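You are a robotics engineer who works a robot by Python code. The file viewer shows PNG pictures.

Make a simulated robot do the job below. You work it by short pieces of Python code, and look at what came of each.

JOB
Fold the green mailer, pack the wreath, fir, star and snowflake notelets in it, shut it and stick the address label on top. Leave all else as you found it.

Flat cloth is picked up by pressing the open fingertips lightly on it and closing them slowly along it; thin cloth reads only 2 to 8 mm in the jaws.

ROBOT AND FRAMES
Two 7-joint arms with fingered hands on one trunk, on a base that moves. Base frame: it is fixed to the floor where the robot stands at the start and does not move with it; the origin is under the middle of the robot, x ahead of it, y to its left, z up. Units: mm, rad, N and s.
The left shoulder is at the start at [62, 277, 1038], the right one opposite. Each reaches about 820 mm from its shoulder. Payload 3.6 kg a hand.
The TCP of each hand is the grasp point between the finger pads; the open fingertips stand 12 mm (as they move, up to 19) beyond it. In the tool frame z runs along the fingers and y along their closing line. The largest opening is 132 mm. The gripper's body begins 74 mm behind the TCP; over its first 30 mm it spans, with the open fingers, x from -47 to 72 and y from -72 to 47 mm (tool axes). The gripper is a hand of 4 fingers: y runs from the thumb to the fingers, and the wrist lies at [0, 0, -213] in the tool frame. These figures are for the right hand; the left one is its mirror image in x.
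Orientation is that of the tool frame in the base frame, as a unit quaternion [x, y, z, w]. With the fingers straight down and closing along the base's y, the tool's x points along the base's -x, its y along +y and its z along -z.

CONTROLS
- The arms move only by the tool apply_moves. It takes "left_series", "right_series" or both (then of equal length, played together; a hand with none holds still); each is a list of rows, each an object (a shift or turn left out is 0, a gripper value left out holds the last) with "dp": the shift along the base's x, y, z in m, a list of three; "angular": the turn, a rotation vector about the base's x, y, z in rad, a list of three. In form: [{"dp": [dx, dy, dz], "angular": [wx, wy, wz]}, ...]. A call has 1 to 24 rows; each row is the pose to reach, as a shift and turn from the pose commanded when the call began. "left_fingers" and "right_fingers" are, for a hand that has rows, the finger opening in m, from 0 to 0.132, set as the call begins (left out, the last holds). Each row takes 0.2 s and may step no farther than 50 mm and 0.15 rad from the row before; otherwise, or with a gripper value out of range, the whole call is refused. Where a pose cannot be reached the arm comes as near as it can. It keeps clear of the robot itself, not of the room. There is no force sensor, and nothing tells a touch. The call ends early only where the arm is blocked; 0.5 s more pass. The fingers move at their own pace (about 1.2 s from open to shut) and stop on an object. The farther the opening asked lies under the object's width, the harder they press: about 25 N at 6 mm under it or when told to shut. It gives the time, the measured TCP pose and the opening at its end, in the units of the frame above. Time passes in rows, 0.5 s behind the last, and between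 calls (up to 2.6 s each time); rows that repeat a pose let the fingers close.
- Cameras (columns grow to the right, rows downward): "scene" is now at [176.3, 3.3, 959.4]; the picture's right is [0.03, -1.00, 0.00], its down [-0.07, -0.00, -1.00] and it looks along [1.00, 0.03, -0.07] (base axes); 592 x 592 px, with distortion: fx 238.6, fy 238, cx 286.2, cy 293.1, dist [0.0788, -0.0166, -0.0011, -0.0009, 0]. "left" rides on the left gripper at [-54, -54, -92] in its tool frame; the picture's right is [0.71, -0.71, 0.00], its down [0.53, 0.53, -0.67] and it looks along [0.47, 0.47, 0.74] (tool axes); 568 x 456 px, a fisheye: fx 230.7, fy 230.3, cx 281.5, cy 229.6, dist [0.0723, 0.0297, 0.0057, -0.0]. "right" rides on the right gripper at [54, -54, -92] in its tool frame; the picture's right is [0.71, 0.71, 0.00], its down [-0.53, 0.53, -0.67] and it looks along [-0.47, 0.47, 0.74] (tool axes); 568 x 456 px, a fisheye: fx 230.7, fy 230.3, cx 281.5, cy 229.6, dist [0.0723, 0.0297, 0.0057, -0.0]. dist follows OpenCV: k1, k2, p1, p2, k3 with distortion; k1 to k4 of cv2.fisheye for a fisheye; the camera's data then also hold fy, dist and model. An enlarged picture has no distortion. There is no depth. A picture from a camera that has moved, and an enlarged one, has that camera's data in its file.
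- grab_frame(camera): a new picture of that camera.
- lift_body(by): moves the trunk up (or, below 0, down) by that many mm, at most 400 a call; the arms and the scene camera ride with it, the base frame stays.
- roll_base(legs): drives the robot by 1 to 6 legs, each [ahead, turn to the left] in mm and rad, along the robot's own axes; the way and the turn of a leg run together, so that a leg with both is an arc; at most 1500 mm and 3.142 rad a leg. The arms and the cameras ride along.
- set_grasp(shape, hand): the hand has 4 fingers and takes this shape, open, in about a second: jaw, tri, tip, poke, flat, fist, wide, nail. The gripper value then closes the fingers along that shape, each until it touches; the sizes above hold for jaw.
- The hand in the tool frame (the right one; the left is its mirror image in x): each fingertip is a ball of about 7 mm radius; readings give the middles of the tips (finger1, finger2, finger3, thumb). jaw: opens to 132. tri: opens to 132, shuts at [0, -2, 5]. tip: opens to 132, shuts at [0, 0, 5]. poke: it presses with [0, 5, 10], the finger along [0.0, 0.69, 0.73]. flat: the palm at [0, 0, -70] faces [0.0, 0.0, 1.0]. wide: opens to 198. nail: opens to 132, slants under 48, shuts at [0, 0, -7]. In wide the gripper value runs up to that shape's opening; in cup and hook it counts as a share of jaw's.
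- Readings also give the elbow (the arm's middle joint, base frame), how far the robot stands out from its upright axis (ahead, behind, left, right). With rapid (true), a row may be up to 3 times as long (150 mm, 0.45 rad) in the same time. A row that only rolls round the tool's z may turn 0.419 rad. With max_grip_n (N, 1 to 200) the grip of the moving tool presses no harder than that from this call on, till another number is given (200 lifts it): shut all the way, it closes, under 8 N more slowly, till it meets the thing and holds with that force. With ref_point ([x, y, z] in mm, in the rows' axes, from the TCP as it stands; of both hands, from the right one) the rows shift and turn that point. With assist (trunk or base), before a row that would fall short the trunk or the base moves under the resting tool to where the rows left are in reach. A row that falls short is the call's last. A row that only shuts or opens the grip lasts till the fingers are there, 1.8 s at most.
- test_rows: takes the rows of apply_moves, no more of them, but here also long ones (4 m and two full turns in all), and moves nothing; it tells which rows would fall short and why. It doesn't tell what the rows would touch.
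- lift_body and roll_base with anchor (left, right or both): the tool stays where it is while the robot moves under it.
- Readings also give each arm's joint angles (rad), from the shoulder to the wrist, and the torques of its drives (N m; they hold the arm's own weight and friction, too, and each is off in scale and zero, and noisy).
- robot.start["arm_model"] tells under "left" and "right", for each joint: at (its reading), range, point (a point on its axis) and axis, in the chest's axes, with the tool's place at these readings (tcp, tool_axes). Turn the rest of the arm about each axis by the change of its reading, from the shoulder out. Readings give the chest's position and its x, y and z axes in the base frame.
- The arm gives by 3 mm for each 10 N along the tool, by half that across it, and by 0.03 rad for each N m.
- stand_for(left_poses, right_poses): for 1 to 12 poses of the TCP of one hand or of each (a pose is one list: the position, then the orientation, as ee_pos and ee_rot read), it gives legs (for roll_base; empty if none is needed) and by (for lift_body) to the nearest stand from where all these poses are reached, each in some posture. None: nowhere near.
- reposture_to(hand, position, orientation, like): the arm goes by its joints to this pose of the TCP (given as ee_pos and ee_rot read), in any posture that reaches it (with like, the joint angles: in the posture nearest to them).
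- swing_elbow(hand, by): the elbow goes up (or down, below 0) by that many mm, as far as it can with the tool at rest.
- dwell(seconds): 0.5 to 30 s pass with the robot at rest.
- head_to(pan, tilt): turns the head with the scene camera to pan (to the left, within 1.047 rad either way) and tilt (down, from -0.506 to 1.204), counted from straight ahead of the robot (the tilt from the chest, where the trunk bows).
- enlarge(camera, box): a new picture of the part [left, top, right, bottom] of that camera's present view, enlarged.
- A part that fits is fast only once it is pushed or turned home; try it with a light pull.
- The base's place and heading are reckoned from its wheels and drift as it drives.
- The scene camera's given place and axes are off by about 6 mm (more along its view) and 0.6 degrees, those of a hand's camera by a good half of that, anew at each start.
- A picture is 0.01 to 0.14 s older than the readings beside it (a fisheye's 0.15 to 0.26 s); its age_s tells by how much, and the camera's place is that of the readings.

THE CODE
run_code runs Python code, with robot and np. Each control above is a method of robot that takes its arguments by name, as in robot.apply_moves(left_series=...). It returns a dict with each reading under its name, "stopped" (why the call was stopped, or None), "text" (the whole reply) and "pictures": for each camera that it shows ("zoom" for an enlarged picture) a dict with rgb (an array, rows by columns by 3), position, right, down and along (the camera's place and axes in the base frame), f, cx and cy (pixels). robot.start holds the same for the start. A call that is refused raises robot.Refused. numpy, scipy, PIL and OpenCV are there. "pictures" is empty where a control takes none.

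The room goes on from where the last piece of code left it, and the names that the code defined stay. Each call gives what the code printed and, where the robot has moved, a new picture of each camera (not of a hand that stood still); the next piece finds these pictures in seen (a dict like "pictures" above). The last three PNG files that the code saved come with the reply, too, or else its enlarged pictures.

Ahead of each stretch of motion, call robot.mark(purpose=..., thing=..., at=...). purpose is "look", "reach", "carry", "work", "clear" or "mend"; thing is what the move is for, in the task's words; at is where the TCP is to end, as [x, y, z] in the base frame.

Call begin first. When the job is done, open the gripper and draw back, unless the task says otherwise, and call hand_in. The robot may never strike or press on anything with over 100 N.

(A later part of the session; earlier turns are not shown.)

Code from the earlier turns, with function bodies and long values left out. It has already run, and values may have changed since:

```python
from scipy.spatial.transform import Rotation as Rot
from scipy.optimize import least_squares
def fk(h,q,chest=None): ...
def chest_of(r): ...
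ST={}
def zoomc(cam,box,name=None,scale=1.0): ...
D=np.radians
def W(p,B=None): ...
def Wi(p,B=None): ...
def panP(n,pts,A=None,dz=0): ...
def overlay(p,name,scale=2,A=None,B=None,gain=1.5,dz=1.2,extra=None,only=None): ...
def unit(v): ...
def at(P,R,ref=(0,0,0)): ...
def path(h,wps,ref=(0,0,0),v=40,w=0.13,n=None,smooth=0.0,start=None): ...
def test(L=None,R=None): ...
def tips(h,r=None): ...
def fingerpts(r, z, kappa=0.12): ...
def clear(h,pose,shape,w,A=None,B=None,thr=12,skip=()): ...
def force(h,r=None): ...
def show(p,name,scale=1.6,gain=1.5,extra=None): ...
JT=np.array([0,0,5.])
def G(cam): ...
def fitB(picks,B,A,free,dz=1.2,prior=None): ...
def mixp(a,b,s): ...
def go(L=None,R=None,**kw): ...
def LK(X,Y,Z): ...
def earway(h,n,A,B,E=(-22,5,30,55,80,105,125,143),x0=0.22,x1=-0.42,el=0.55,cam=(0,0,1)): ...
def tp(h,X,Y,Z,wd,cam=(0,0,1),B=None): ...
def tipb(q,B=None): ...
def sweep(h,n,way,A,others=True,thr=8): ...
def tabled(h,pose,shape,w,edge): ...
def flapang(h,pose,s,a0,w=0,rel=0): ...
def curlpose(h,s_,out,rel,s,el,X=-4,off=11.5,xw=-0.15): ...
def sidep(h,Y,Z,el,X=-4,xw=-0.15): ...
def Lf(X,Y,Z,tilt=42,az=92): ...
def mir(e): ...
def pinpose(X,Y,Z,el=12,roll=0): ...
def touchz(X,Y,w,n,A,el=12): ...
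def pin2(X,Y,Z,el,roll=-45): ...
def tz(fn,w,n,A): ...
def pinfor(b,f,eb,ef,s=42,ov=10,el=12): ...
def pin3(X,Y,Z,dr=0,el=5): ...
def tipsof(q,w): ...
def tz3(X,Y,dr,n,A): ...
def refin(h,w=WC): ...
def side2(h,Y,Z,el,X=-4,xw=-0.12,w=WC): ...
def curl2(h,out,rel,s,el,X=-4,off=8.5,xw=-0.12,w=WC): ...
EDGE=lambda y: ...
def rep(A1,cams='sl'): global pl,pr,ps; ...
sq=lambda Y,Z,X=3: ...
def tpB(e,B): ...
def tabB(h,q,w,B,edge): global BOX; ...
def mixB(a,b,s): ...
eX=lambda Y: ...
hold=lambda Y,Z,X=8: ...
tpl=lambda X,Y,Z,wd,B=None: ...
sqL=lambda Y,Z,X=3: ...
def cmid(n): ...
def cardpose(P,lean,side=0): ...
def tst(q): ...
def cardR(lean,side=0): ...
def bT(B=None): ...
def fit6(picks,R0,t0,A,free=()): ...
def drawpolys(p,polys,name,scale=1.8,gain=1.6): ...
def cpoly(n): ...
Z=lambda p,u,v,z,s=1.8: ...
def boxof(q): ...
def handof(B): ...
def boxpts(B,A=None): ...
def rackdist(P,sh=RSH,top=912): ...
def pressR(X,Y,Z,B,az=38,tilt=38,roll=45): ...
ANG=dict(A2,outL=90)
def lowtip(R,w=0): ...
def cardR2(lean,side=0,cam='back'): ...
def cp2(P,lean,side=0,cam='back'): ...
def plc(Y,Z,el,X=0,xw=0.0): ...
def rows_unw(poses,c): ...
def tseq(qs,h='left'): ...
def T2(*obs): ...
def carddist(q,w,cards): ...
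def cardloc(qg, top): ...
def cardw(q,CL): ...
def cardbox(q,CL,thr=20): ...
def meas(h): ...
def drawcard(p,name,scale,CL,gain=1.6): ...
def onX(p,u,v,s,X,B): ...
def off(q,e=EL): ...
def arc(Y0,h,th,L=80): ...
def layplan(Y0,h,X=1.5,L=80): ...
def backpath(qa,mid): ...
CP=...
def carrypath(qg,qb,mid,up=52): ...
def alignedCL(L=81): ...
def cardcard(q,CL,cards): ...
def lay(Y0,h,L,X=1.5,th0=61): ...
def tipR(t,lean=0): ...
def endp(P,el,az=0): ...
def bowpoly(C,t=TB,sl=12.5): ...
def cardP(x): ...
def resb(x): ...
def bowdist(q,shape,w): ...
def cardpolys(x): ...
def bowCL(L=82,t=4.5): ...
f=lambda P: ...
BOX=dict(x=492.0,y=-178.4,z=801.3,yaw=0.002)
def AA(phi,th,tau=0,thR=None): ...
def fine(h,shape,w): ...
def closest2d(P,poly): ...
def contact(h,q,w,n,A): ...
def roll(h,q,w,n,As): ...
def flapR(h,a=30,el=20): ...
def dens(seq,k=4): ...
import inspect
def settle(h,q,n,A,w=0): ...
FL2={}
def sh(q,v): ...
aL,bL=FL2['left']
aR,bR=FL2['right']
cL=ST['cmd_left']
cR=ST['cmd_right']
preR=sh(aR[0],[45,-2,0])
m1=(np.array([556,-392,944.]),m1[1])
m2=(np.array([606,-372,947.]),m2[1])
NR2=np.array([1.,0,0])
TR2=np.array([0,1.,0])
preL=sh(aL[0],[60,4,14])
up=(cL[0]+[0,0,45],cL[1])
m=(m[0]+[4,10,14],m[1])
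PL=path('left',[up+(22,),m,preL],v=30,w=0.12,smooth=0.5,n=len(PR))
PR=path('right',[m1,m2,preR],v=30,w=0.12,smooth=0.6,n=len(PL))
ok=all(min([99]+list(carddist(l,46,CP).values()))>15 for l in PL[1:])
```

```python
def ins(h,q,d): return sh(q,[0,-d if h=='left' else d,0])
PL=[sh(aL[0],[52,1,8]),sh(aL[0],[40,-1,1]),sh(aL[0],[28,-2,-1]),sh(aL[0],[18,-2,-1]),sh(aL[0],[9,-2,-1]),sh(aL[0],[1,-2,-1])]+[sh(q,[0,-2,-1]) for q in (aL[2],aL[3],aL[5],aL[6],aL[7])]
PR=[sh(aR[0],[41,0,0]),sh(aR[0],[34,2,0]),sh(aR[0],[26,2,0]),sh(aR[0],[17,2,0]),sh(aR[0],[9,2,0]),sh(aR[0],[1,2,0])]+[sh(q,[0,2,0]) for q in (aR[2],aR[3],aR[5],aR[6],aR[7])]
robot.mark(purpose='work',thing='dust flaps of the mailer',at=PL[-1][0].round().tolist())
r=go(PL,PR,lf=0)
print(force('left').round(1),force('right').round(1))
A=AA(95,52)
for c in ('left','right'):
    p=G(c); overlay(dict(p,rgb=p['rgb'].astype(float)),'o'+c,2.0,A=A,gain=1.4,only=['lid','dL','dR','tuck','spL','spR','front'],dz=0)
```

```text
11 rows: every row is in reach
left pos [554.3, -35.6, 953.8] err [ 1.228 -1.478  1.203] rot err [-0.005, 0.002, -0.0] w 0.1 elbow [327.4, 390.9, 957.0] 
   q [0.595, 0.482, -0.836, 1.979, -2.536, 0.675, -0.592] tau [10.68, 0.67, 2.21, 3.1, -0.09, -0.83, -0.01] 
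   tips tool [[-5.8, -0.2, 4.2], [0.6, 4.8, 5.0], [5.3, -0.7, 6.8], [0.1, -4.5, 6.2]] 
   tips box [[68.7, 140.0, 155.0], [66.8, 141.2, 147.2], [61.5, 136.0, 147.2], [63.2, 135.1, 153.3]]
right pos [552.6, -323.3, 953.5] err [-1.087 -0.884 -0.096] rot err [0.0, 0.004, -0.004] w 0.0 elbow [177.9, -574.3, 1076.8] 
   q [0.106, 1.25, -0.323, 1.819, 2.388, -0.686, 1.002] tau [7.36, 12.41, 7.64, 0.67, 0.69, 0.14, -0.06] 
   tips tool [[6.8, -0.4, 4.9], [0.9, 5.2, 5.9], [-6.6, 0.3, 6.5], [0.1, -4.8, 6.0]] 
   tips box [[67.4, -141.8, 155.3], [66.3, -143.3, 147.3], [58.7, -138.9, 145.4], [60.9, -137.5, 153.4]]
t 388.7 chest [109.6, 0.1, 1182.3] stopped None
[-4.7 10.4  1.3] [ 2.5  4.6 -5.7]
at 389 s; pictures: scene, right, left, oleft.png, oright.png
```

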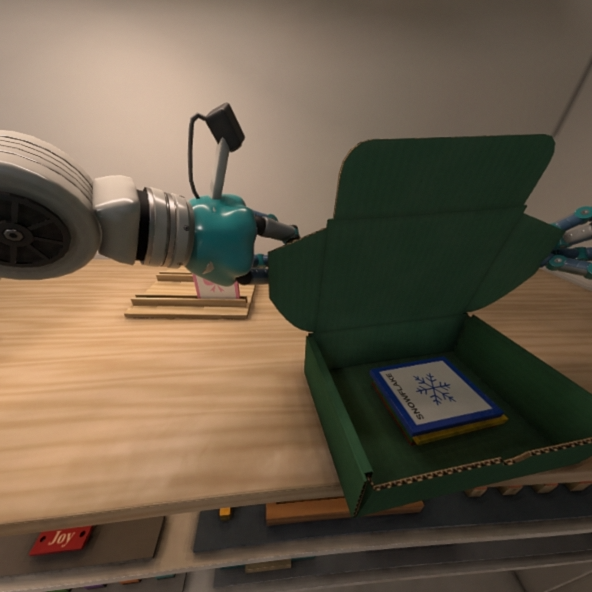

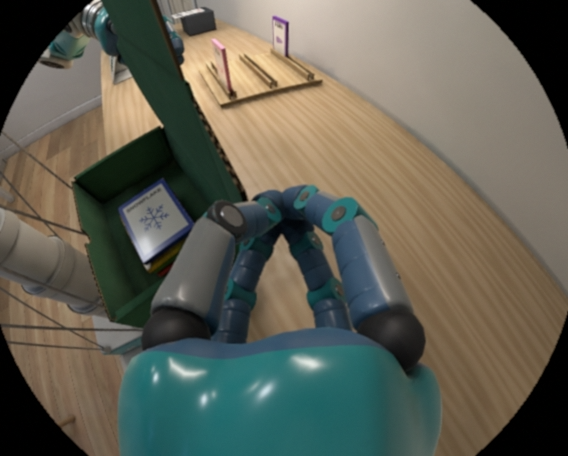

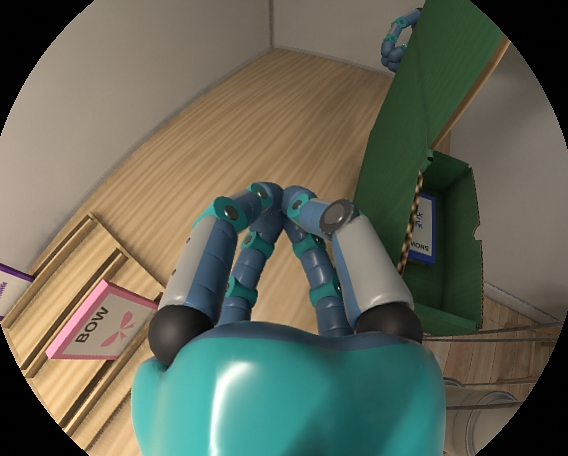

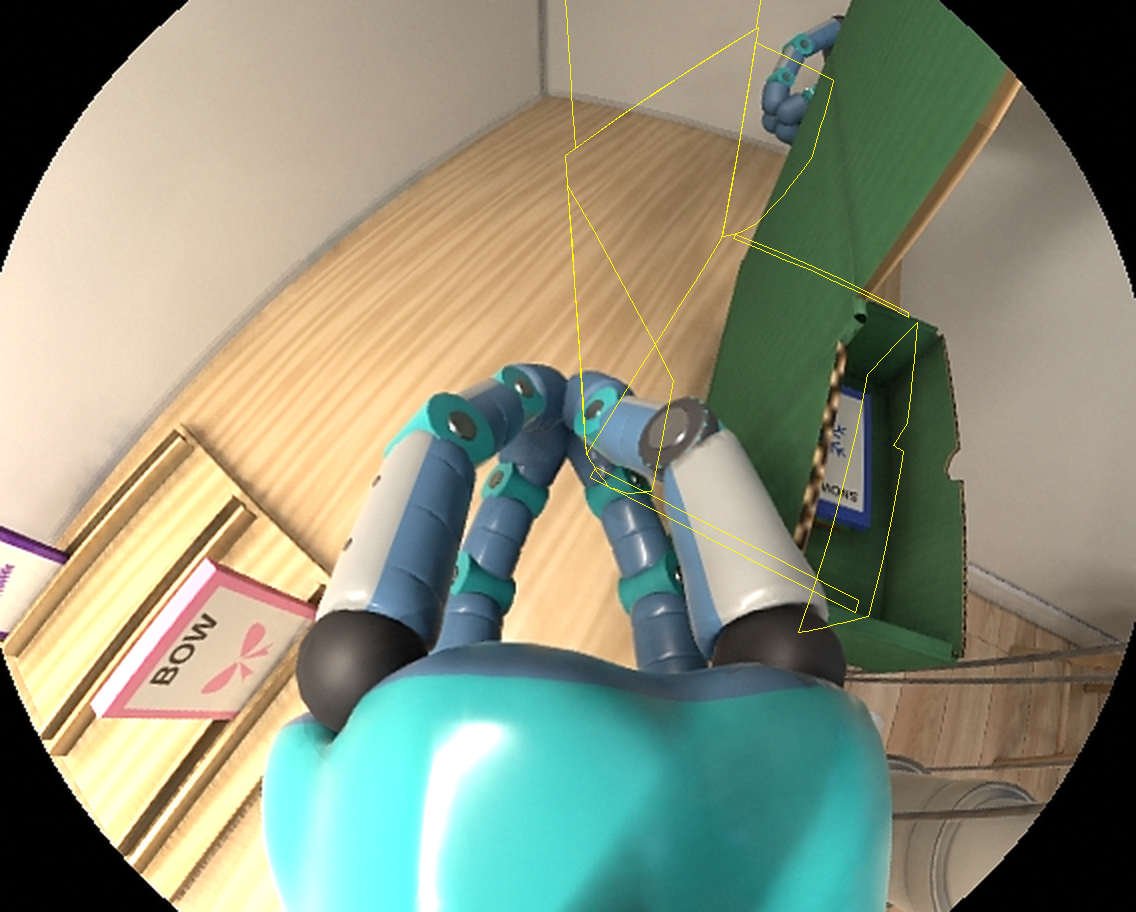

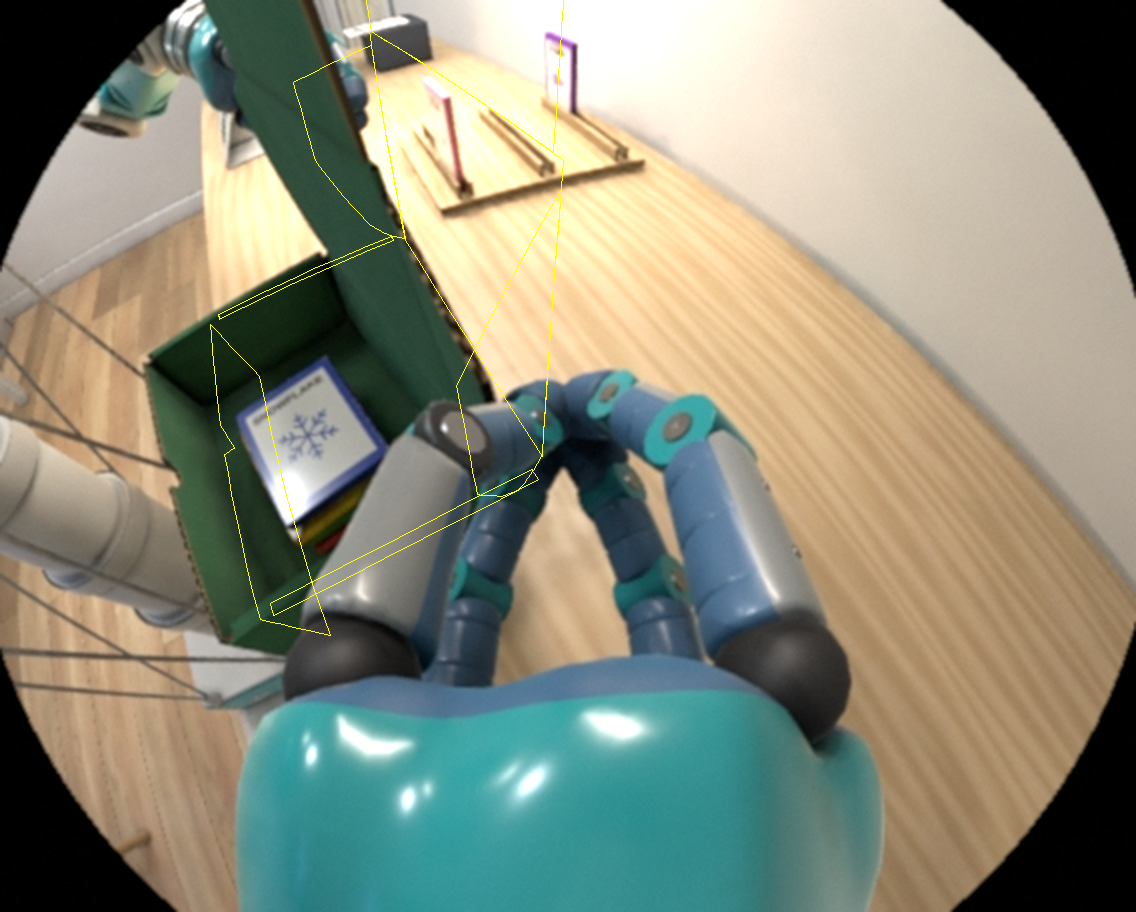

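```python
ps=zoomc('scene',[250,110,592,530],'sl1',1.0)
print(ps['rgb'].shape)
show(ps,'sl1',scale=1.8,gain=1.8)
pL=G('left'); pR=G('right')
show(pL,'ol',scale=2.0,gain=1.5); show(pR,'or',scale=2.0,gain=1.5)
```

```text
(592, 592, 3)
at 389 s; pictures: sl1.png, ol.png, or.png
```

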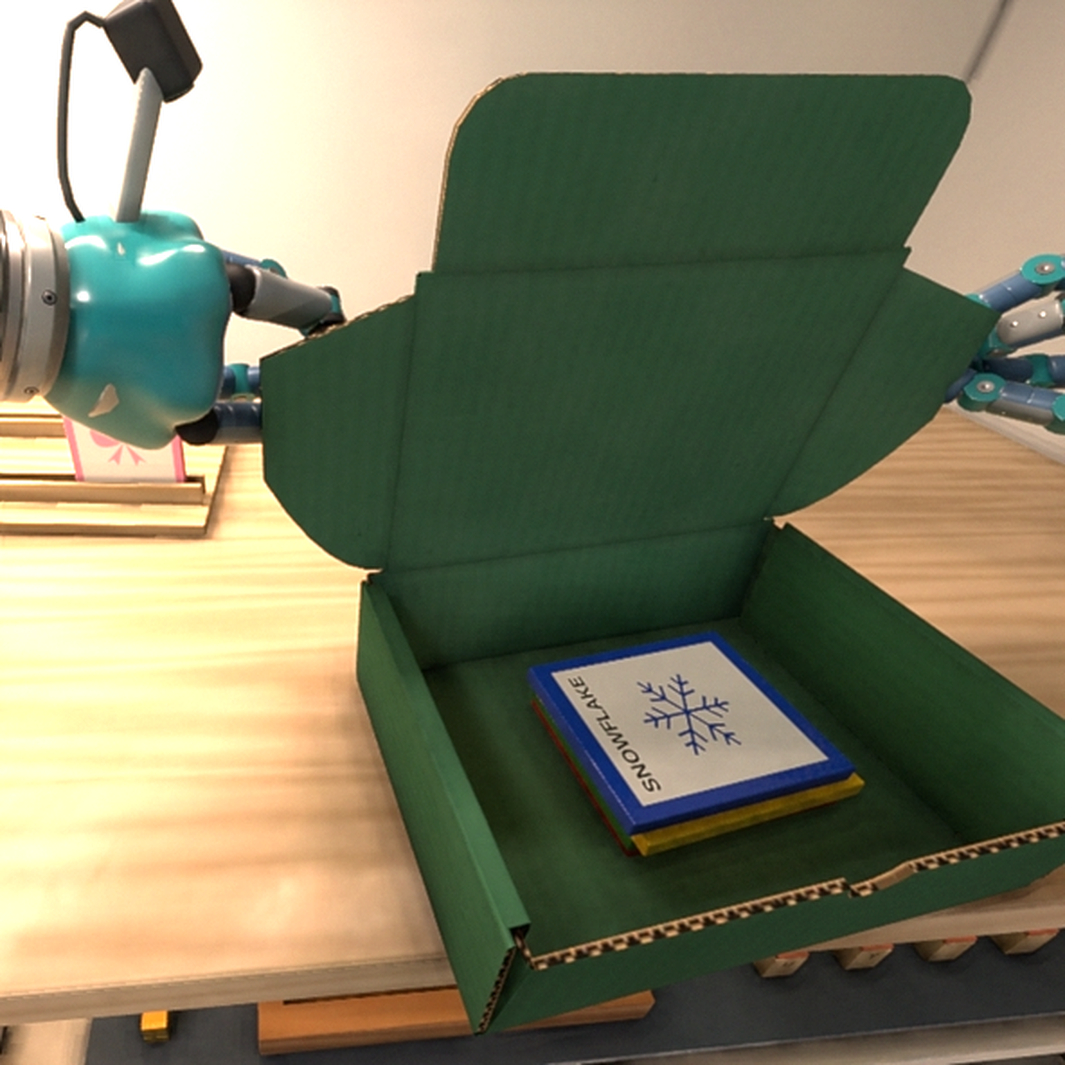

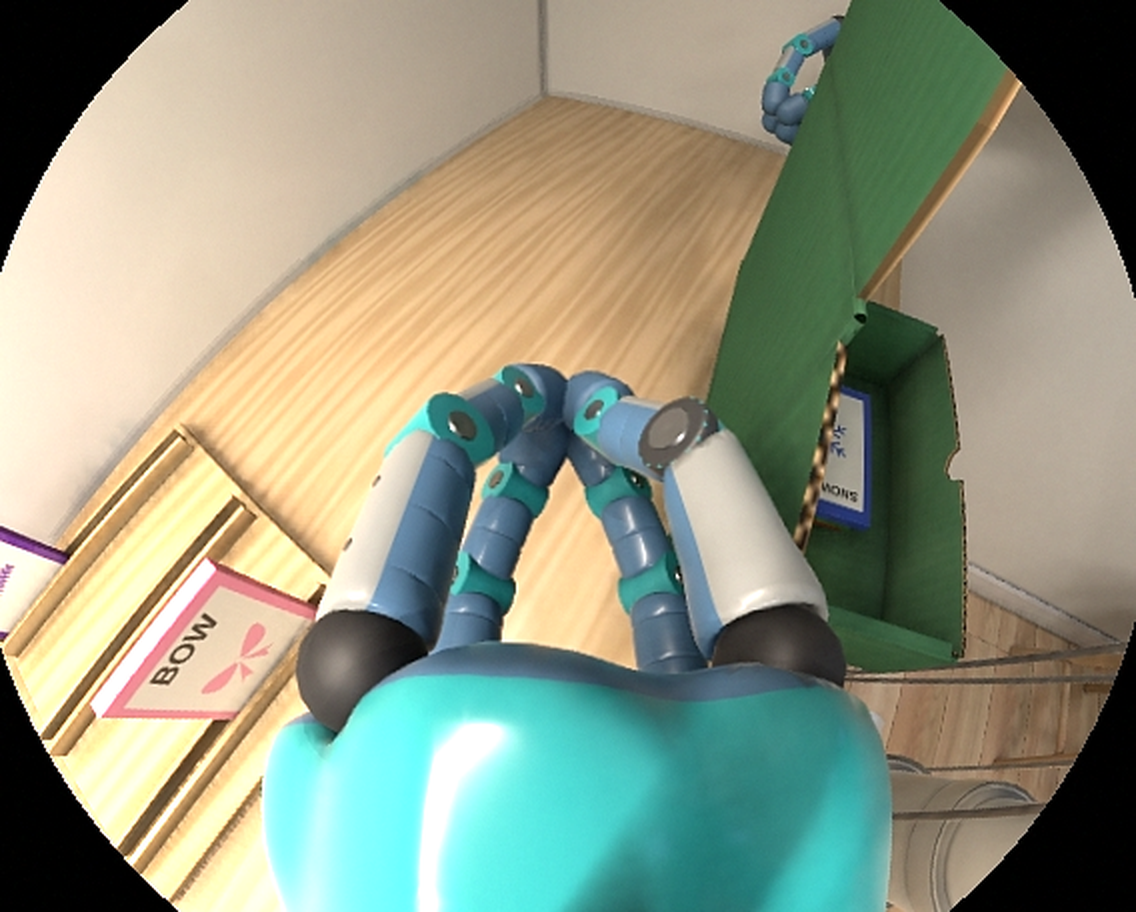

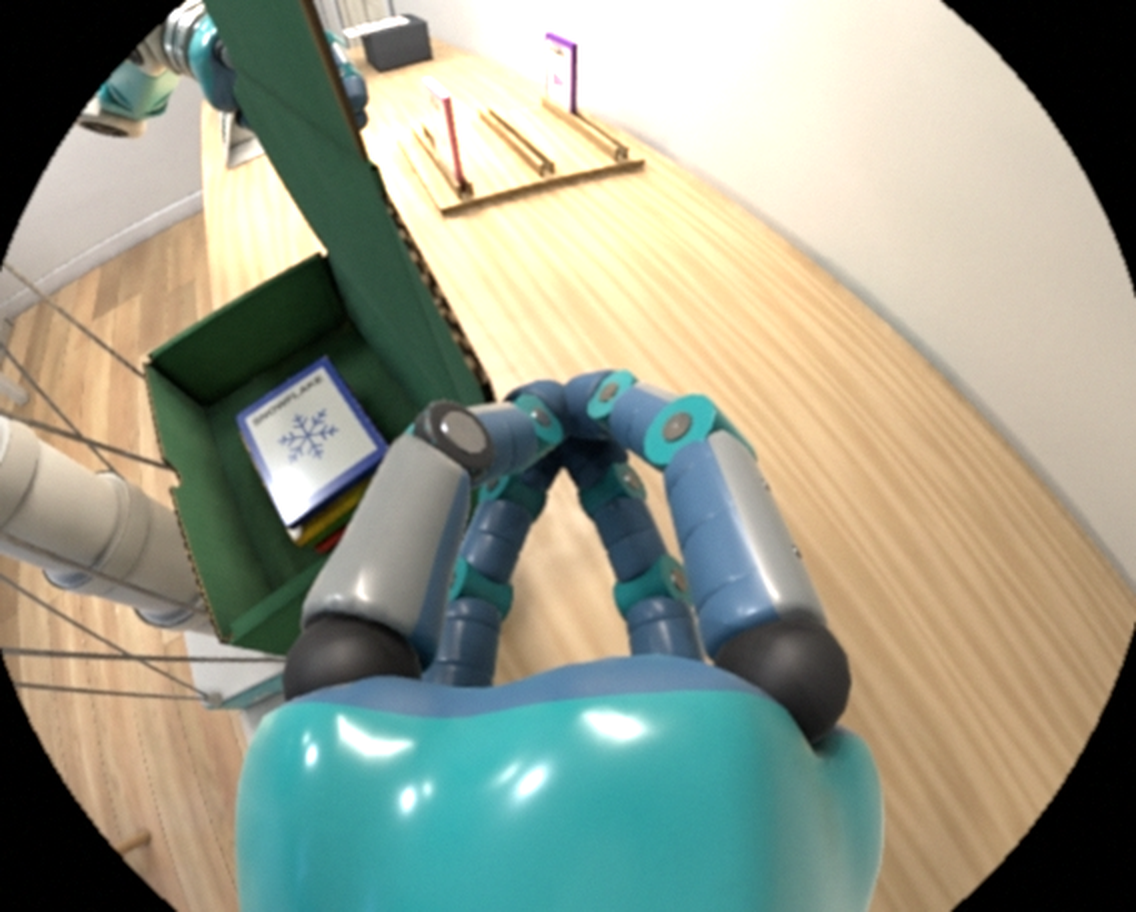

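```python
BOX0=dict(BOX); ANG0=dict(ANG)
picks=[(ps,536,964,1.8,'front',(-135.7,110.5),0),(ps,870,884,1.8,'front',(-125,0),0),(ps,418,275,1.8,'lid',(276,102.8),0),(ps,909,249,1.8,'lid',(276,-102.8),0),
 (ps,263,361,1.8,'dL',(249.5,158),0),(ps,997,313,1.8,'dR',(249.5,-158),0),(ps,383,570,1.8,'lid',(137.4,102.8),0),(ps,766,517,1.8,'lid',(137.4,-102.8),0),
 (pL,946,468,2,'front',(-125,0),0),(pL,944,336,2,'front',(-135.7,-110.5),0),(pL,962,655,2,'front',(-135.7,110.5),0),
 (pR,178,481,2,'front',(-125,0),0),(pR,146,366,2,'front',(-135.7,110.5),0),(pR,222,640,2,'front',(-135.7,-110.5),0),(pR,328,252,2,'lid',(137.4,102.8),0),(pR,372,168,2,'lid',(276,-102.8),0)]
B1,A1=fitB(picks[:-1],dict(BOX,x=450,y=-185,yaw=0.2),ANG,['x','y','yaw','lid','dL','dR','front'])
for n,p,s in (('o1',ps,1.8),('o2',pL,2),('o3',pR,2)): overlay(dict(p,rgb=p['rgb'].astype(float)),n,s,A=A1,B=B1,gain=1.5,only=['lid','dL','dR','tuck','spL','spR','front','base'],dz=0)
print(W([[-72,113,0],[-72,-113,0],[72,113,0],[72,-113,0]],B1).round(0))
for h in ('left','right'): print(h,clear(h,meas(h),'jaw',0,A1,B1,thr=30))
```

```text
{'x': 454.0, 'y': -169.8, 'yaw': 0.1575, 'lid': 6.1, 'dL': 4.0, 'dR': 8.8, 'front': 83.9} res mm [0.8 3.2 0.7 0.1 0.  0.3 1.  2.  1.9 1.1 1.1 2.  1.5 1.5 3.2]
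[[ 365.  -69.  801.]
 [ 401. -293.  801.]
 [ 507.  -47.  801.]
 [ 543. -270.  801.]]
left {'lid:f3': 28.1, 'lid:th': 21.7, 'tuck:th': 29.7, 'dL:f3': -1.0, 'dL:th': 9.2, 'dL:body': 13.4}
right {'dR:f1': 11.6, 'dR:f2': 10.5, 'dR:f3': -1.2, 'dR:th': -4.6}
at 389 s; pictures: o1.png, o2.png, o3.png
```

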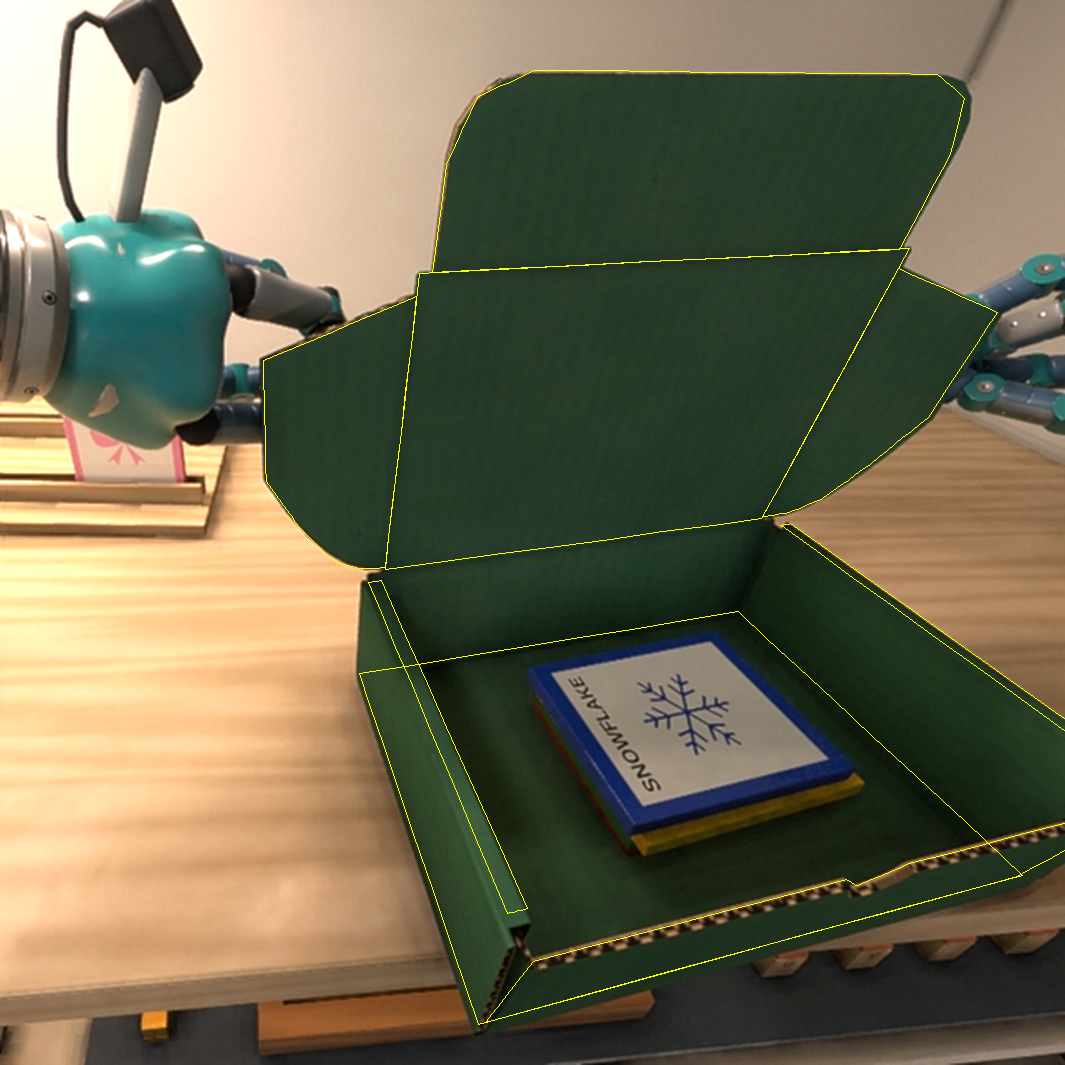

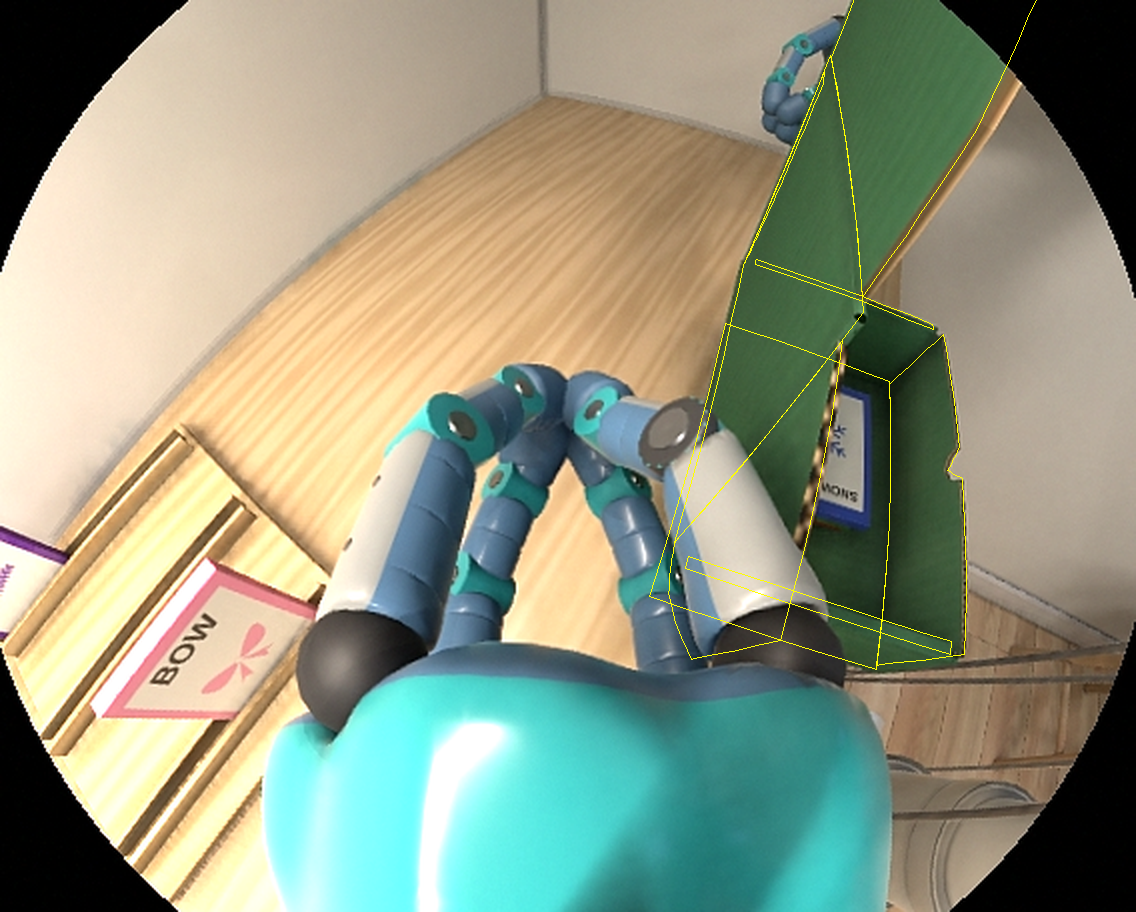

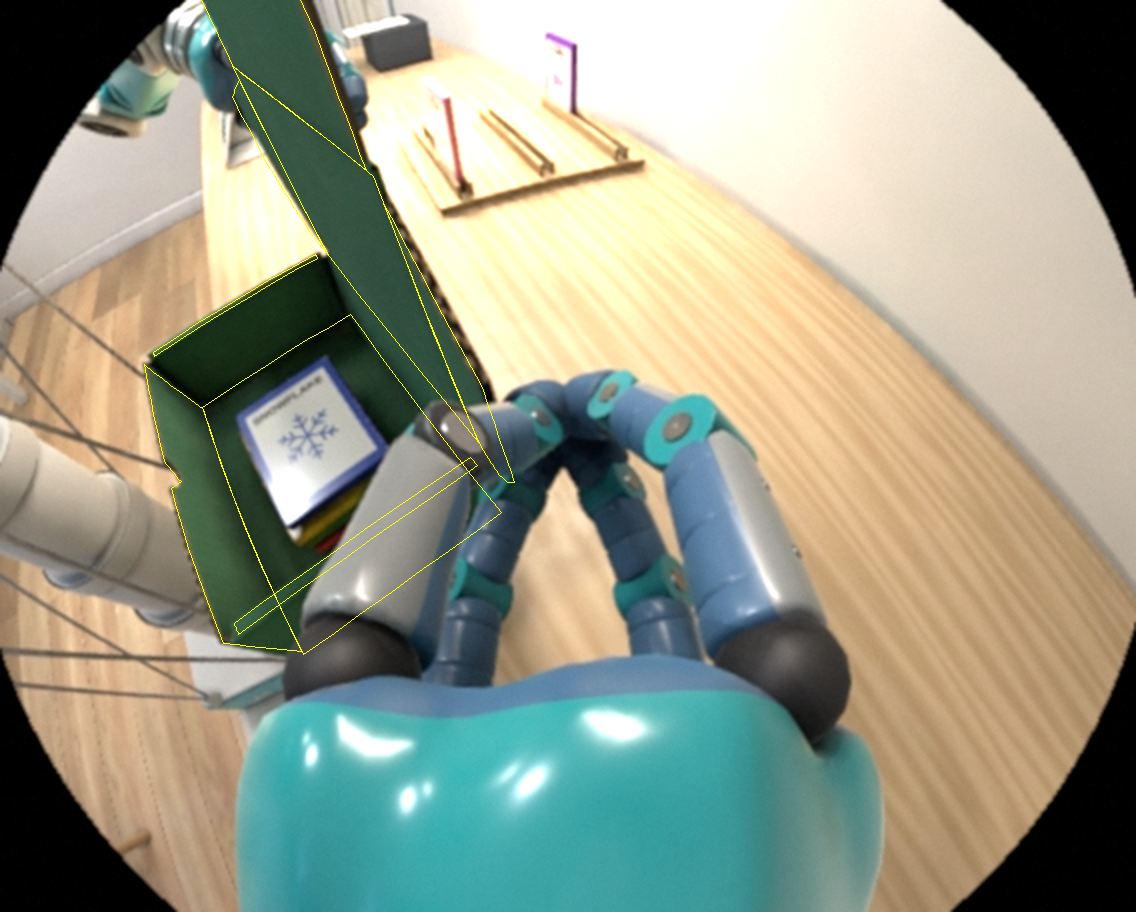

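```python
BOX.update(B1); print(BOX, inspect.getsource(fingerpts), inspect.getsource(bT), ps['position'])
from PIL import ImageDraw
def sil(h,R,w):
    S=fine(h,'jaw',w); P=(S[:,:3]-JT)@R.T@bT()[0]; sy=1 if h=='left' else -1; xs=np.arange(-75,13,1.); out=[]
    for x in xs:
        dx=np.abs(P[:,0]-x); m=dx<S[:,3]
        if not m.any(): out.append((x,np.nan,np.nan,-1)); continue
        y=sy*P[m,1]-np.sqrt(S[m,3]**2-dx[m]**2); i=y.argmin(); out.append((x,y[i],P[m,2][i],S[m,4][i]))
    return np.array(out)
for w in (0,20,40):
  for a,el in ((60,25),(66,25),(72,25),(78,25),(72,35)):
    s=sil('left',flapR('left',a,el),w); sl=np.degrees(np.arctan(np.gradient(s[:,1])))
    print(w,a,el,'x',s[::6,0].astype(int).tolist() if (w,a)==(0,60) else '','\n   slope',np.nan_to_num(sl[::6]).round().astype(int).tolist(),'\n   z',np.nan_to_num(s[::6,2]).round().astype(int).tolist())
```

```text
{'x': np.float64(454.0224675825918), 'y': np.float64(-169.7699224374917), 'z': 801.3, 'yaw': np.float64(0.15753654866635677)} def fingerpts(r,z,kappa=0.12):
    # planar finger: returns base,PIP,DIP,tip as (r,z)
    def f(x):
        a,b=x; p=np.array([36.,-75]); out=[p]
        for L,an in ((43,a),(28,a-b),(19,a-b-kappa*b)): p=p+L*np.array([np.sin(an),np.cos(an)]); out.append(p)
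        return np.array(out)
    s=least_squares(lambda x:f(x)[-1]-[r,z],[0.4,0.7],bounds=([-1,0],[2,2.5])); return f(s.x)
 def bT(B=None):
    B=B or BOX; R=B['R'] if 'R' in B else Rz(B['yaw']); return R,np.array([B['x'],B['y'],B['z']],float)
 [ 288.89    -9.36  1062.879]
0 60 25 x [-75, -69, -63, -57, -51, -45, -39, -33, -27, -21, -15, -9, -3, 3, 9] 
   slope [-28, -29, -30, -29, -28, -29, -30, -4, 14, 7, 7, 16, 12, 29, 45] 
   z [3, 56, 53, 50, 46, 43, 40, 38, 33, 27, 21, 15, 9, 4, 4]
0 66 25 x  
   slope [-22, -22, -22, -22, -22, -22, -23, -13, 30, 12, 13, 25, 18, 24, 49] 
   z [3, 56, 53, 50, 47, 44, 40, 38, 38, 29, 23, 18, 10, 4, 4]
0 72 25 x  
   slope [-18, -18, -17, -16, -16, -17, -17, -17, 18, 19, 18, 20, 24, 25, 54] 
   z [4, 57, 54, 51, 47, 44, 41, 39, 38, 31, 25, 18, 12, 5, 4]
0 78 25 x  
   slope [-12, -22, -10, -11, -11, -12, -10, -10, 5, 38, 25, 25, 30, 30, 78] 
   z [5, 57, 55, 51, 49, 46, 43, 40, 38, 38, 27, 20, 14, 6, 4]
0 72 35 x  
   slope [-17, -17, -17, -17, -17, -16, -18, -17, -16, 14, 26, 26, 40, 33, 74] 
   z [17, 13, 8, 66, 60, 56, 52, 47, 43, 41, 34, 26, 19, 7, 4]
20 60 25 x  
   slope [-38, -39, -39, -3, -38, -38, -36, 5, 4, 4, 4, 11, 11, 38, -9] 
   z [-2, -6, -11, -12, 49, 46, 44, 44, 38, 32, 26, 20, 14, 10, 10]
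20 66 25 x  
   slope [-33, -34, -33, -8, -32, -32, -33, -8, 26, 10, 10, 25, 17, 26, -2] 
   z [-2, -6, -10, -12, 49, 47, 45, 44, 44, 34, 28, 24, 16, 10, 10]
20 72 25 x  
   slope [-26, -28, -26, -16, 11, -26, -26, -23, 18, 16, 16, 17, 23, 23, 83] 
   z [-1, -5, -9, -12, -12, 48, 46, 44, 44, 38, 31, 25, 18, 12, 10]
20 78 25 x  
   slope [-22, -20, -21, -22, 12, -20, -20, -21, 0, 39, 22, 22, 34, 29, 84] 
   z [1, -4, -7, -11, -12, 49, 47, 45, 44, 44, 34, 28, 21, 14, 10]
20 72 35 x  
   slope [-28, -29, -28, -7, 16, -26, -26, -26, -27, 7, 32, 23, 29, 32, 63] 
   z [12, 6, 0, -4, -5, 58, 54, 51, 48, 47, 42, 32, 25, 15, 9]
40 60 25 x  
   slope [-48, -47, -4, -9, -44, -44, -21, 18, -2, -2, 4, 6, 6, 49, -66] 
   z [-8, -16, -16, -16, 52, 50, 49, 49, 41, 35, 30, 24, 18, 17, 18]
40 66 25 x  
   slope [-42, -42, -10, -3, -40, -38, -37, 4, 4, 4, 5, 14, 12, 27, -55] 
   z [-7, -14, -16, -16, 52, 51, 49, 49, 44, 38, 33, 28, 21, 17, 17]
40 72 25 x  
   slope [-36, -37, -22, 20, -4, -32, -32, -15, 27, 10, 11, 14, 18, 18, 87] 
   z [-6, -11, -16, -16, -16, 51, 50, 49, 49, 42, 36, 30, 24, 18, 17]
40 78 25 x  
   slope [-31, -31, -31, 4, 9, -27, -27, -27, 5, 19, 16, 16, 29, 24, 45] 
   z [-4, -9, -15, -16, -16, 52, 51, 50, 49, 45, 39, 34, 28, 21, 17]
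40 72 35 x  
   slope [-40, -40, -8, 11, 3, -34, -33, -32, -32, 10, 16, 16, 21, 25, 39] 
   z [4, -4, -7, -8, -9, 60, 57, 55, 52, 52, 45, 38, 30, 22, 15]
at 389 s; pictures: none, as the robot has not moved
```

```python
for w in (0,):
  for a,el in ((48,20),(52,20),(55,20),(52,12),(55,12),(55,5)):
    s=sil('left',flapR('left',a,el),w)
    print(w,a,el,'x',s[30::4,0].astype(int).tolist() if (a,el)==(48,20) else '','\n   y',np.nan_to_num(s[30::4,1]).round(1).tolist(),'\n   z',np.nan_to_num(s[30::4,2]).round().astype(int).tolist())
A0=dict(ANG0,front=85); ANG.update(A0)
for h,n in (('left','dL'),('right','dR')):
    print(h,Wi(tips(h)).mean(0).round(1),panP(n,[[225,158 if h=='left' else -158]],A1).round(1),panP(n,[[225,158 if h=='left' else -158]],A0).round(1),contact(h,meas(h),0,n,A1))
```

```text
0 48 20 x [-45, -41, -37, -33, -29, -25, -21, -17, -13, -9, -5, -1, 3, 7, 11] 
   y [-4.3, -7.7, -9.2, -8.8, -9.3, -9.9, -10.5, -11.1, -11.1, -11.3, -11.5, -11.6, -9.9, -4.5, -0.3] 
   z [38, 36, 36, 32, 29, 25, 21, 18, 14, 11, 7, 4, 4, 4, 4]
0 52 20 x  
   y [-7.1, -10.1, -11.7, -11.2, -11.3, -11.6, -11.9, -12.2, -12.0, -11.9, -11.8, -11.8, -10.3, -4.1, 0.4] 
   z [38, 36, 36, 36, 29, 26, 22, 19, 17, 11, 7, 4, 4, 4, 4]
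0 55 20 x  
   y [-9.2, -11.8, -13.6, -13.2, -12.8, -12.9, -13.0, -13.0, -12.8, -12.4, -12.1, -11.8, -10.5, -3.9, 1.2] 
   z [38, 36, 36, 36, 30, 26, 23, 19, 17, 12, 8, 5, 4, 4, 4]
0 52 12 x  
   y [-7.0, -8.8, -8.4, -8.8, -9.3, -9.9, -10.4, -10.9, -10.8, -11.0, -11.2, -11.3, -9.5, -3.5, 0.0] 
   z [32, 32, 32, 27, 24, 20, 18, 16, 12, 10, 6, 4, 4, 4, 0]
0 55 12 x  
   y [-9.0, -10.8, -10.5, -10.5, -10.8, -11.1, -11.4, -11.7, -11.5, -11.5, -11.5, -11.5, -9.8, -3.3, 0.0] 
   z [32, 32, 32, 27, 24, 21, 18, 16, 13, 10, 7, 4, 4, 4, 0]
0 55 5 x  
   y [-8.5, -8.7, -8.5, -9.0, -9.5, -10.0, -10.4, -10.6, -10.7, -10.9, -11.1, -11.1, -9.1, -2.7, 0.0] 
   z [28, 28, 24, 22, 20, 18, 15, 14, 11, 9, 6, 4, 4, 4, 0]
left [121.8 111.8 150.7] [[ 67.4 157.9 152.6]] [[ 78.6 158.  152.9]] (np.float64(-0.8159398953777164), array([218.563, 158.   ,   0.   ]), array([0.864, 0.501, 0.047]), 2, np.int64(13))
right [  77.  -163.   150.3] [[  62.8 -157.4  152.4]] [[  72.1 -157.8  153. ]] (np.float64(-4.151274136363762), array([ 237.624, -158.   ,    0.   ]), array([ 0.393, -0.919,  0.012]), 3, np.int64(55))
at 389 s; pictures: none, as the robot has not moved
```

```python
def fq(h,X,Y,Z,B=None,a=52,el=20):
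    sy=1 if h=='left' else -1
    return tp(h,X,sy*Y,Z,(-np.sin(D(a))*np.cos(D(el)),sy*np.cos(D(a))*np.cos(D(el)),np.sin(D(el))),B=B)
sL=fq('left',100.5,175,147); sR=fq('right',94,174.7,148)
cL=ST['cmd_left']; cR=ST['cmd_right']
m1=mixp(cL,sL,0.15); m1=at(W([132,135,149]),m1[1],JT); m2=mixp(cL,sL,0.6); m2=at(W([122,168,148]),m2[1],JT)
PL=path('left',[m1,m2,sL],v=16,w=0.1,smooth=0.4)
m3=mixp(cR,sR,0.3); m3=at(W([86,-171,149]),m3[1],JT)
PR=path('right',[m3,sR],v=8,w=0.1,smooth=0.4,n=len(PL))
for l,r in zip(PL,PR):
    print(Wi([l[0]+l[1]@JT])[0].round(0),round(contact('left',l,0,'dL',A1)[0],1),round(contact('left',l,0,'dL',A0)[0],1),clear('left',l,'jaw',0,A0,skip=('dL',)),carddist(l,0,CP),'|',Wi([r[0]+r[1]@JT])[0].round(0),round(contact('right',r,0,'dR',A1)[0],1),round(contact('right',r,0,'dR',A0)[0],1),clear('right',r,'jaw',0,A0,skip=('dR',)))
B2=dict(BOX,x=505,y=-178,yaw=0.0)
QL=PL[1::2]+[sL,fq('left',65,160,147),fq('left',55,112,147,B2),fq('left',20,112,130,B2),fq('left',-8,112,92,B2)]
QR=PR[1::2]+[sR,fq('right',62,160,147),fq('right',55,112,147,B2),fq('right',20,112,130,B2),fq('right',-8,112,92,B2)]
print(robot.test_rows(left_series=rows_unw(QL,cL),right_series=rows_unw(QR,cR))['text'].split('\n')[0])
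print([(q[0]+q[1]@[0,0,-213]).round(0).tolist() for q in QL[-5:]],[(q[0]+q[1]@[0,0,-213]).round(0).tolist() for q in QR[-5:]])
```

```text
[127. 126. 149.] 6.9 -2.6 {} {} | [  80. -165.  150.] -2.2 -4.2 {}
[130. 139. 149.] 12.0 3.0 {} {} | [  83. -168.  150.] 0.6 -1.5 {}
[127. 150. 149.] 12.2 5.1 {} {} | [  85. -170.  149.] 3.2 1.1 {}
[124. 162. 148.] 15.2 5.2 {} {} | [  87. -172.  149.] 4.5 2.3 {}
[118. 169. 148.] 12.3 5.9 {} {} | [  90. -173.  149.] 4.9 2.8 {}
[109. 172. 147.] 7.1 4.1 {} {} | [  92. -174.  148.] 5.1 3.4 {}
[101. 175. 147.] 5.1 3.9 {} {} | [  94. -175.  148.] 5.2 3.8 {}
left hand would fall short: row 3, 4, 5, 6, 7, 8 (row 3: joint 5 at its end (1 is at the shoulder); short by 13.0 mm and 0.122 rad; another posture of the arm reaches the last pose; with assist the robot looks for a place from which the rows are in reach)
[[347.0, 118.0, 1023.0], [314.0, 98.0, 1023.0], [399.0, 60.0, 1023.0], [364.0, 60.0, 1006.0], [336.0, 60.0, 968.0]] [[435.0, -477.0, 1024.0], [401.0, -468.0, 1023.0], [399.0, -416.0, 1023.0], [364.0, -416.0, 1006.0], [336.0, -416.0, 968.0]]
at 389 s; pictures: scene
```

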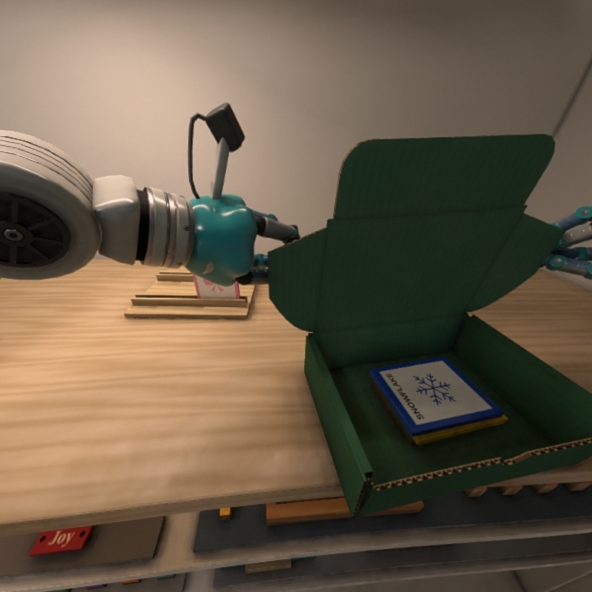

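```python
def ikel(h,q,ez,q0=None):
    r=ST['r']; ch=chest_of(r); q0=np.array(q0 if q0 is not None else r[h+'_joint angles'])
    def res(x):
        P,Rt,pts,axs=fk(h,x,ch); return np.r_[P-q[0],200*Rot.from_matrix(Rt@q[1].T).as_rotvec(),0.3*(pts[3][2]-ez)]
    s=least_squares(res,q0); P,Rt,pts,axs=fk(h,s.x,ch); return s.x,pts[3],np.abs(s.fun[:6]).max()
for ez in (957,1000,1050,1100,1150):
    print('ez',ez)
    for q in [cL]+QL[-5:]:
        x,e,err=ikel('left',q,ez); print('   ',x.round(2),e.round(0),round(err,1))
```

```text
ez 957
    [ 0.59  0.48 -0.84  1.97 -2.54  0.67 -0.6 ] [324. 389. 957.] 0.0
    [ 0.59  0.53 -1.13  2.25 -3.41  1.21  0.29] [318. 398. 957.] 0.0
    [ 0.64  0.47 -1.25  2.29 -3.49  1.34  0.36] [329. 379. 957.] 0.0
    [ 0.69  0.34 -1.07  1.98 -3.27  1.01  0.14] [346. 337. 957.] 0.0
    [ 0.69  0.36 -1.2   2.05 -3.38  1.07  0.27] [343. 345. 957.] 0.0
    [ 0.7   0.38 -1.36  2.03 -3.52  1.08  0.45] [342. 349. 957.] 0.0
ez 1000
    [ 0.75  0.6  -1.03  1.98 -2.68  0.56 -0.28] [ 356.  411. 1000.] 0.0
    [ 0.78  0.6  -1.3   2.26 -3.41  1.26  0.51] [ 359.  406. 1000.] 0.0
    [ 0.83  0.52 -1.41  2.29 -3.47  1.41  0.57] [ 372.  380. 1000.] 0.0
    [ 0.86  0.42 -1.24  1.99 -3.28  1.04  0.39] [ 383.  348. 1000.] 0.0
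    [ 0.87  0.42 -1.36  2.05 -3.38  1.12  0.51] [ 383.  349. 1000.] 0.0
    [ 0.89  0.41 -1.53  2.03 -3.51  1.16  0.68] [ 385.  344. 1000.] 0.0
ez 1050
    [ 0.93  0.69 -1.25  1.98 -2.93  0.49  0.14] [ 387.  420. 1050.] 0.0
    [ 0.98  0.64 -1.49  2.26 -3.4   1.32  0.73] [ 396.  402. 1050.] 0.0
    [ 1.04  0.54 -1.58  2.29 -3.42  1.48  0.79] [ 410.  369. 1050.] 0.0
    [ 1.05  0.47 -1.42  1.99 -3.29  1.07  0.64] [ 416.  348. 1050.] 0.0
    [ 1.07  0.45 -1.54  2.05 -3.37  1.17  0.75] [ 418.  341. 1050.] 0.0
    [ 1.1   0.4  -1.72  2.03 -3.48  1.25  0.92] [ 421.  324. 1050.] 0.0
ez 1100
    [ 1.12  0.73 -1.47  1.99 -3.22  0.47  0.59] [ 412.  416. 1100.] 0.0
    [ 1.19  0.63 -1.68  2.26 -3.38  1.38  0.95] [ 426.  386. 1100.] 0.0
    [ 1.24  0.52 -1.75  2.29 -3.37  1.53  1.  ] [ 437.  348. 1100.] 0.0
    [ 1.24  0.48 -1.59  1.99 -3.29  1.1   0.87] [ 440.  336. 1100.] 0.0
    [ 1.26  0.44 -1.71  2.05 -3.35  1.22  0.97] [ 442.  322. 1100.] 0.0
    [ 1.3   0.34 -1.89  2.02 -3.43  1.32  1.15] [ 445.  293. 1100.] 0.0
ez 1150
    [ 1.32  0.73 -1.7   1.99 -3.49  0.52  1.02] [ 433.  399. 1150.] 0.0
    [ 1.39  0.59 -1.86  2.26 -3.34  1.42  1.17] [ 447.  358. 1150.] 0.0
    [ 1.43  0.46 -1.91  2.29 -3.31  1.58  1.22] [ 455.  316. 1150.] 0.0
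    [ 1.42  0.46 -1.77  1.99 -3.28  1.13  1.1 ] [ 455.  314. 1150.] 0.0
    [ 1.45  0.39 -1.88  2.05 -3.32  1.26  1.2 ] [ 457.  293. 1150.] 0.0
    [ 1.5   0.25 -2.06  2.02 -3.36  1.38  1.39] [ 456.  250. 1150.] 0.0
at 389 s; pictures: none, as the robot has not moved
```

```python
def fq(h,X,Y,Z,B=None,a=52,el=20,ro=0):
    sy=1 if h=='left' else -1
    wd=np.array((-np.sin(D(a))*np.cos(D(el)),sy*np.cos(D(a))*np.cos(D(el)),np.sin(D(el))))
    up=unit(np.array([0,0,1.])-wd*wd[2]); fr=np.array([-np.cos(D(a)),-sy*np.sin(D(a)),0])
    return tp(h,X,Y*sy,Z,wd,cam=up*np.cos(D(ro))+fr*np.sin(D(ro)),B=B)
for a,el,ro in ((45,32,0),(42,36,0),(38,40,0),(33,45,0),(46,36,15),(42,42,15),(38,47,15),(44,45,30)):
    s=sil('left',fq('left',0,0,0,None,a,el,ro)[1],0)
    print(a,el,ro,'\n   y',np.nan_to_num(s[38:82:4,1]).round(1).tolist(),'\n   z',np.nan_to_num(s[38:82:4,2]).round().astype(int).tolist())
    for ez in (930,980):
        print('   q5',ez,[ikel('left',fq('left',X,Y,Z,B,a,el,ro),ez)[0][4:6].round(2).tolist() for X,Y,Z,B in ((100,175,140,None),(65,160,140,None),(55,112,140,B2),(-8,112,90,B2))])
print(s[38:82:4,0])
```

```text
45 32 0 
   y [-10.0, -12.6, -12.9, -12.4, -12.6, -12.9, -13.1, -12.6, -12.3, -12.1, -10.7] 
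   z [42, 41, 41, 33, 28, 23, 19, 14, 9, 4, 4]
   q5 930 [[-3.02, 1.27], [-3.12, 1.35], [-2.9, 1.16], [-3.09, 1.1]]
   q5 980 [[-3.01, 1.24], [-3.1, 1.34], [-2.87, 1.09], [-3.1, 1.09]]
42 36 0 
   y [-8.6, -12.4, -13.6, -12.8, -13.0, -13.2, -13.3, -12.8, -12.5, -12.2, -10.7] 
   z [44, 42, 42, 36, 30, 25, 19, 15, 9, 3, 3]
   q5 930 [[-2.89, 1.33], [-2.99, 1.4], [-2.81, 1.25], [-2.96, 1.15]]
   q5 980 [[-2.87, 1.26], [-2.96, 1.35], [-2.74, 1.13], [-2.96, 1.1]]
38 40 0 
   y [-6.8, -11.6, -13.7, -13.6, -13.2, -13.3, -13.5, -13.0, -12.7, -12.3, -10.6] 
   z [47, 43, 43, 43, 33, 27, 20, 16, 9, 3, 3]
   q5 930 [[-2.77, 1.4], [-2.86, 1.45], [-2.73, 1.34], [-2.83, 1.2]]
   q5 980 [[-2.72, 1.29], [-2.81, 1.36], [-2.62, 1.19], [-2.8, 1.11]]
33 45 0 
   y [-4.3, -10.2, -13.9, -14.7, -13.7, -13.8, -13.9, -13.5, -12.8, -12.3, -10.4] 
   z [51, 45, 44, 44, 36, 28, 21, 19, 10, 3, 3]
   q5 930 [[-2.65, 1.5], [-2.72, 1.53], [-2.71, 1.49], [-2.7, 1.3]]
   q5 980 [[-2.56, 1.35], [-2.64, 1.4], [-2.5, 1.29], [-2.63, 1.17]]
46 36 15 
   y [-16.4, -16.3, -15.4, -15.2, -15.0, -14.8, -14.3, -13.6, -13.0, -12.4, -10.2] 
   z [36, 36, 30, 26, 22, 18, 16, 10, 6, 2, 2]
   q5 930 [[-2.97, 1.38], [-3.06, 1.45], [-2.89, 1.27], [-3.04, 1.2]]
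   q5 980 [[-2.93, 1.33], [-3.01, 1.43], [-2.82, 1.18], [-3.02, 1.17]]
42 42 15 
   y [-16.1, -17.0, -16.0, -15.5, -15.3, -15.1, -14.7, -13.7, -13.0, -12.4, -9.9] 
   z [38, 38, 38, 29, 24, 19, 16, 11, 6, 2, 2]
   q5 930 [[-2.83, 1.48], [-2.9, 1.54], [-2.81, 1.41], [-2.88, 1.29]]
   q5 980 [[-2.75, 1.38], [-2.83, 1.46], [-2.67, 1.27], [-2.83, 1.21]]
38 47 15 
   y [-15.3, -17.2, -16.9, -15.8, -15.5, -15.2, -14.9, -13.8, -13.0, -12.3, -9.6] 
   z [39, 39, 39, 32, 26, 21, 17, 11, 6, 2, 2]
   q5 930 [[-2.72, 1.58], [-2.79, 1.62], [-2.81, 1.55], [-2.77, 1.38]]
   q5 980 [[-2.62, 1.44], [-2.68, 1.5], [-2.57, 1.36], [-2.68, 1.26]]
44 45 30 
   y [-17.7, -16.4, -16.0, -15.7, -15.4, -15.1, -14.1, -13.4, -12.7, -11.9, -9.2] 
   z [33, 29, 25, 21, 17, 14, 10, 7, 4, 1, 4]
   q5 930 [[-2.83, 1.57], [-2.9, 1.63], [-2.87, 1.5], [-2.88, 1.37]]
   q5 980 [[-2.73, 1.47], [-2.8, 1.54], [-2.68, 1.36], [-2.8, 1.29]]
[-37. -33. -29. -25. -21. -17. -13.  -9.  -5.  -1.   3.]
at 389 s; pictures: none, as the robot has not moved
```

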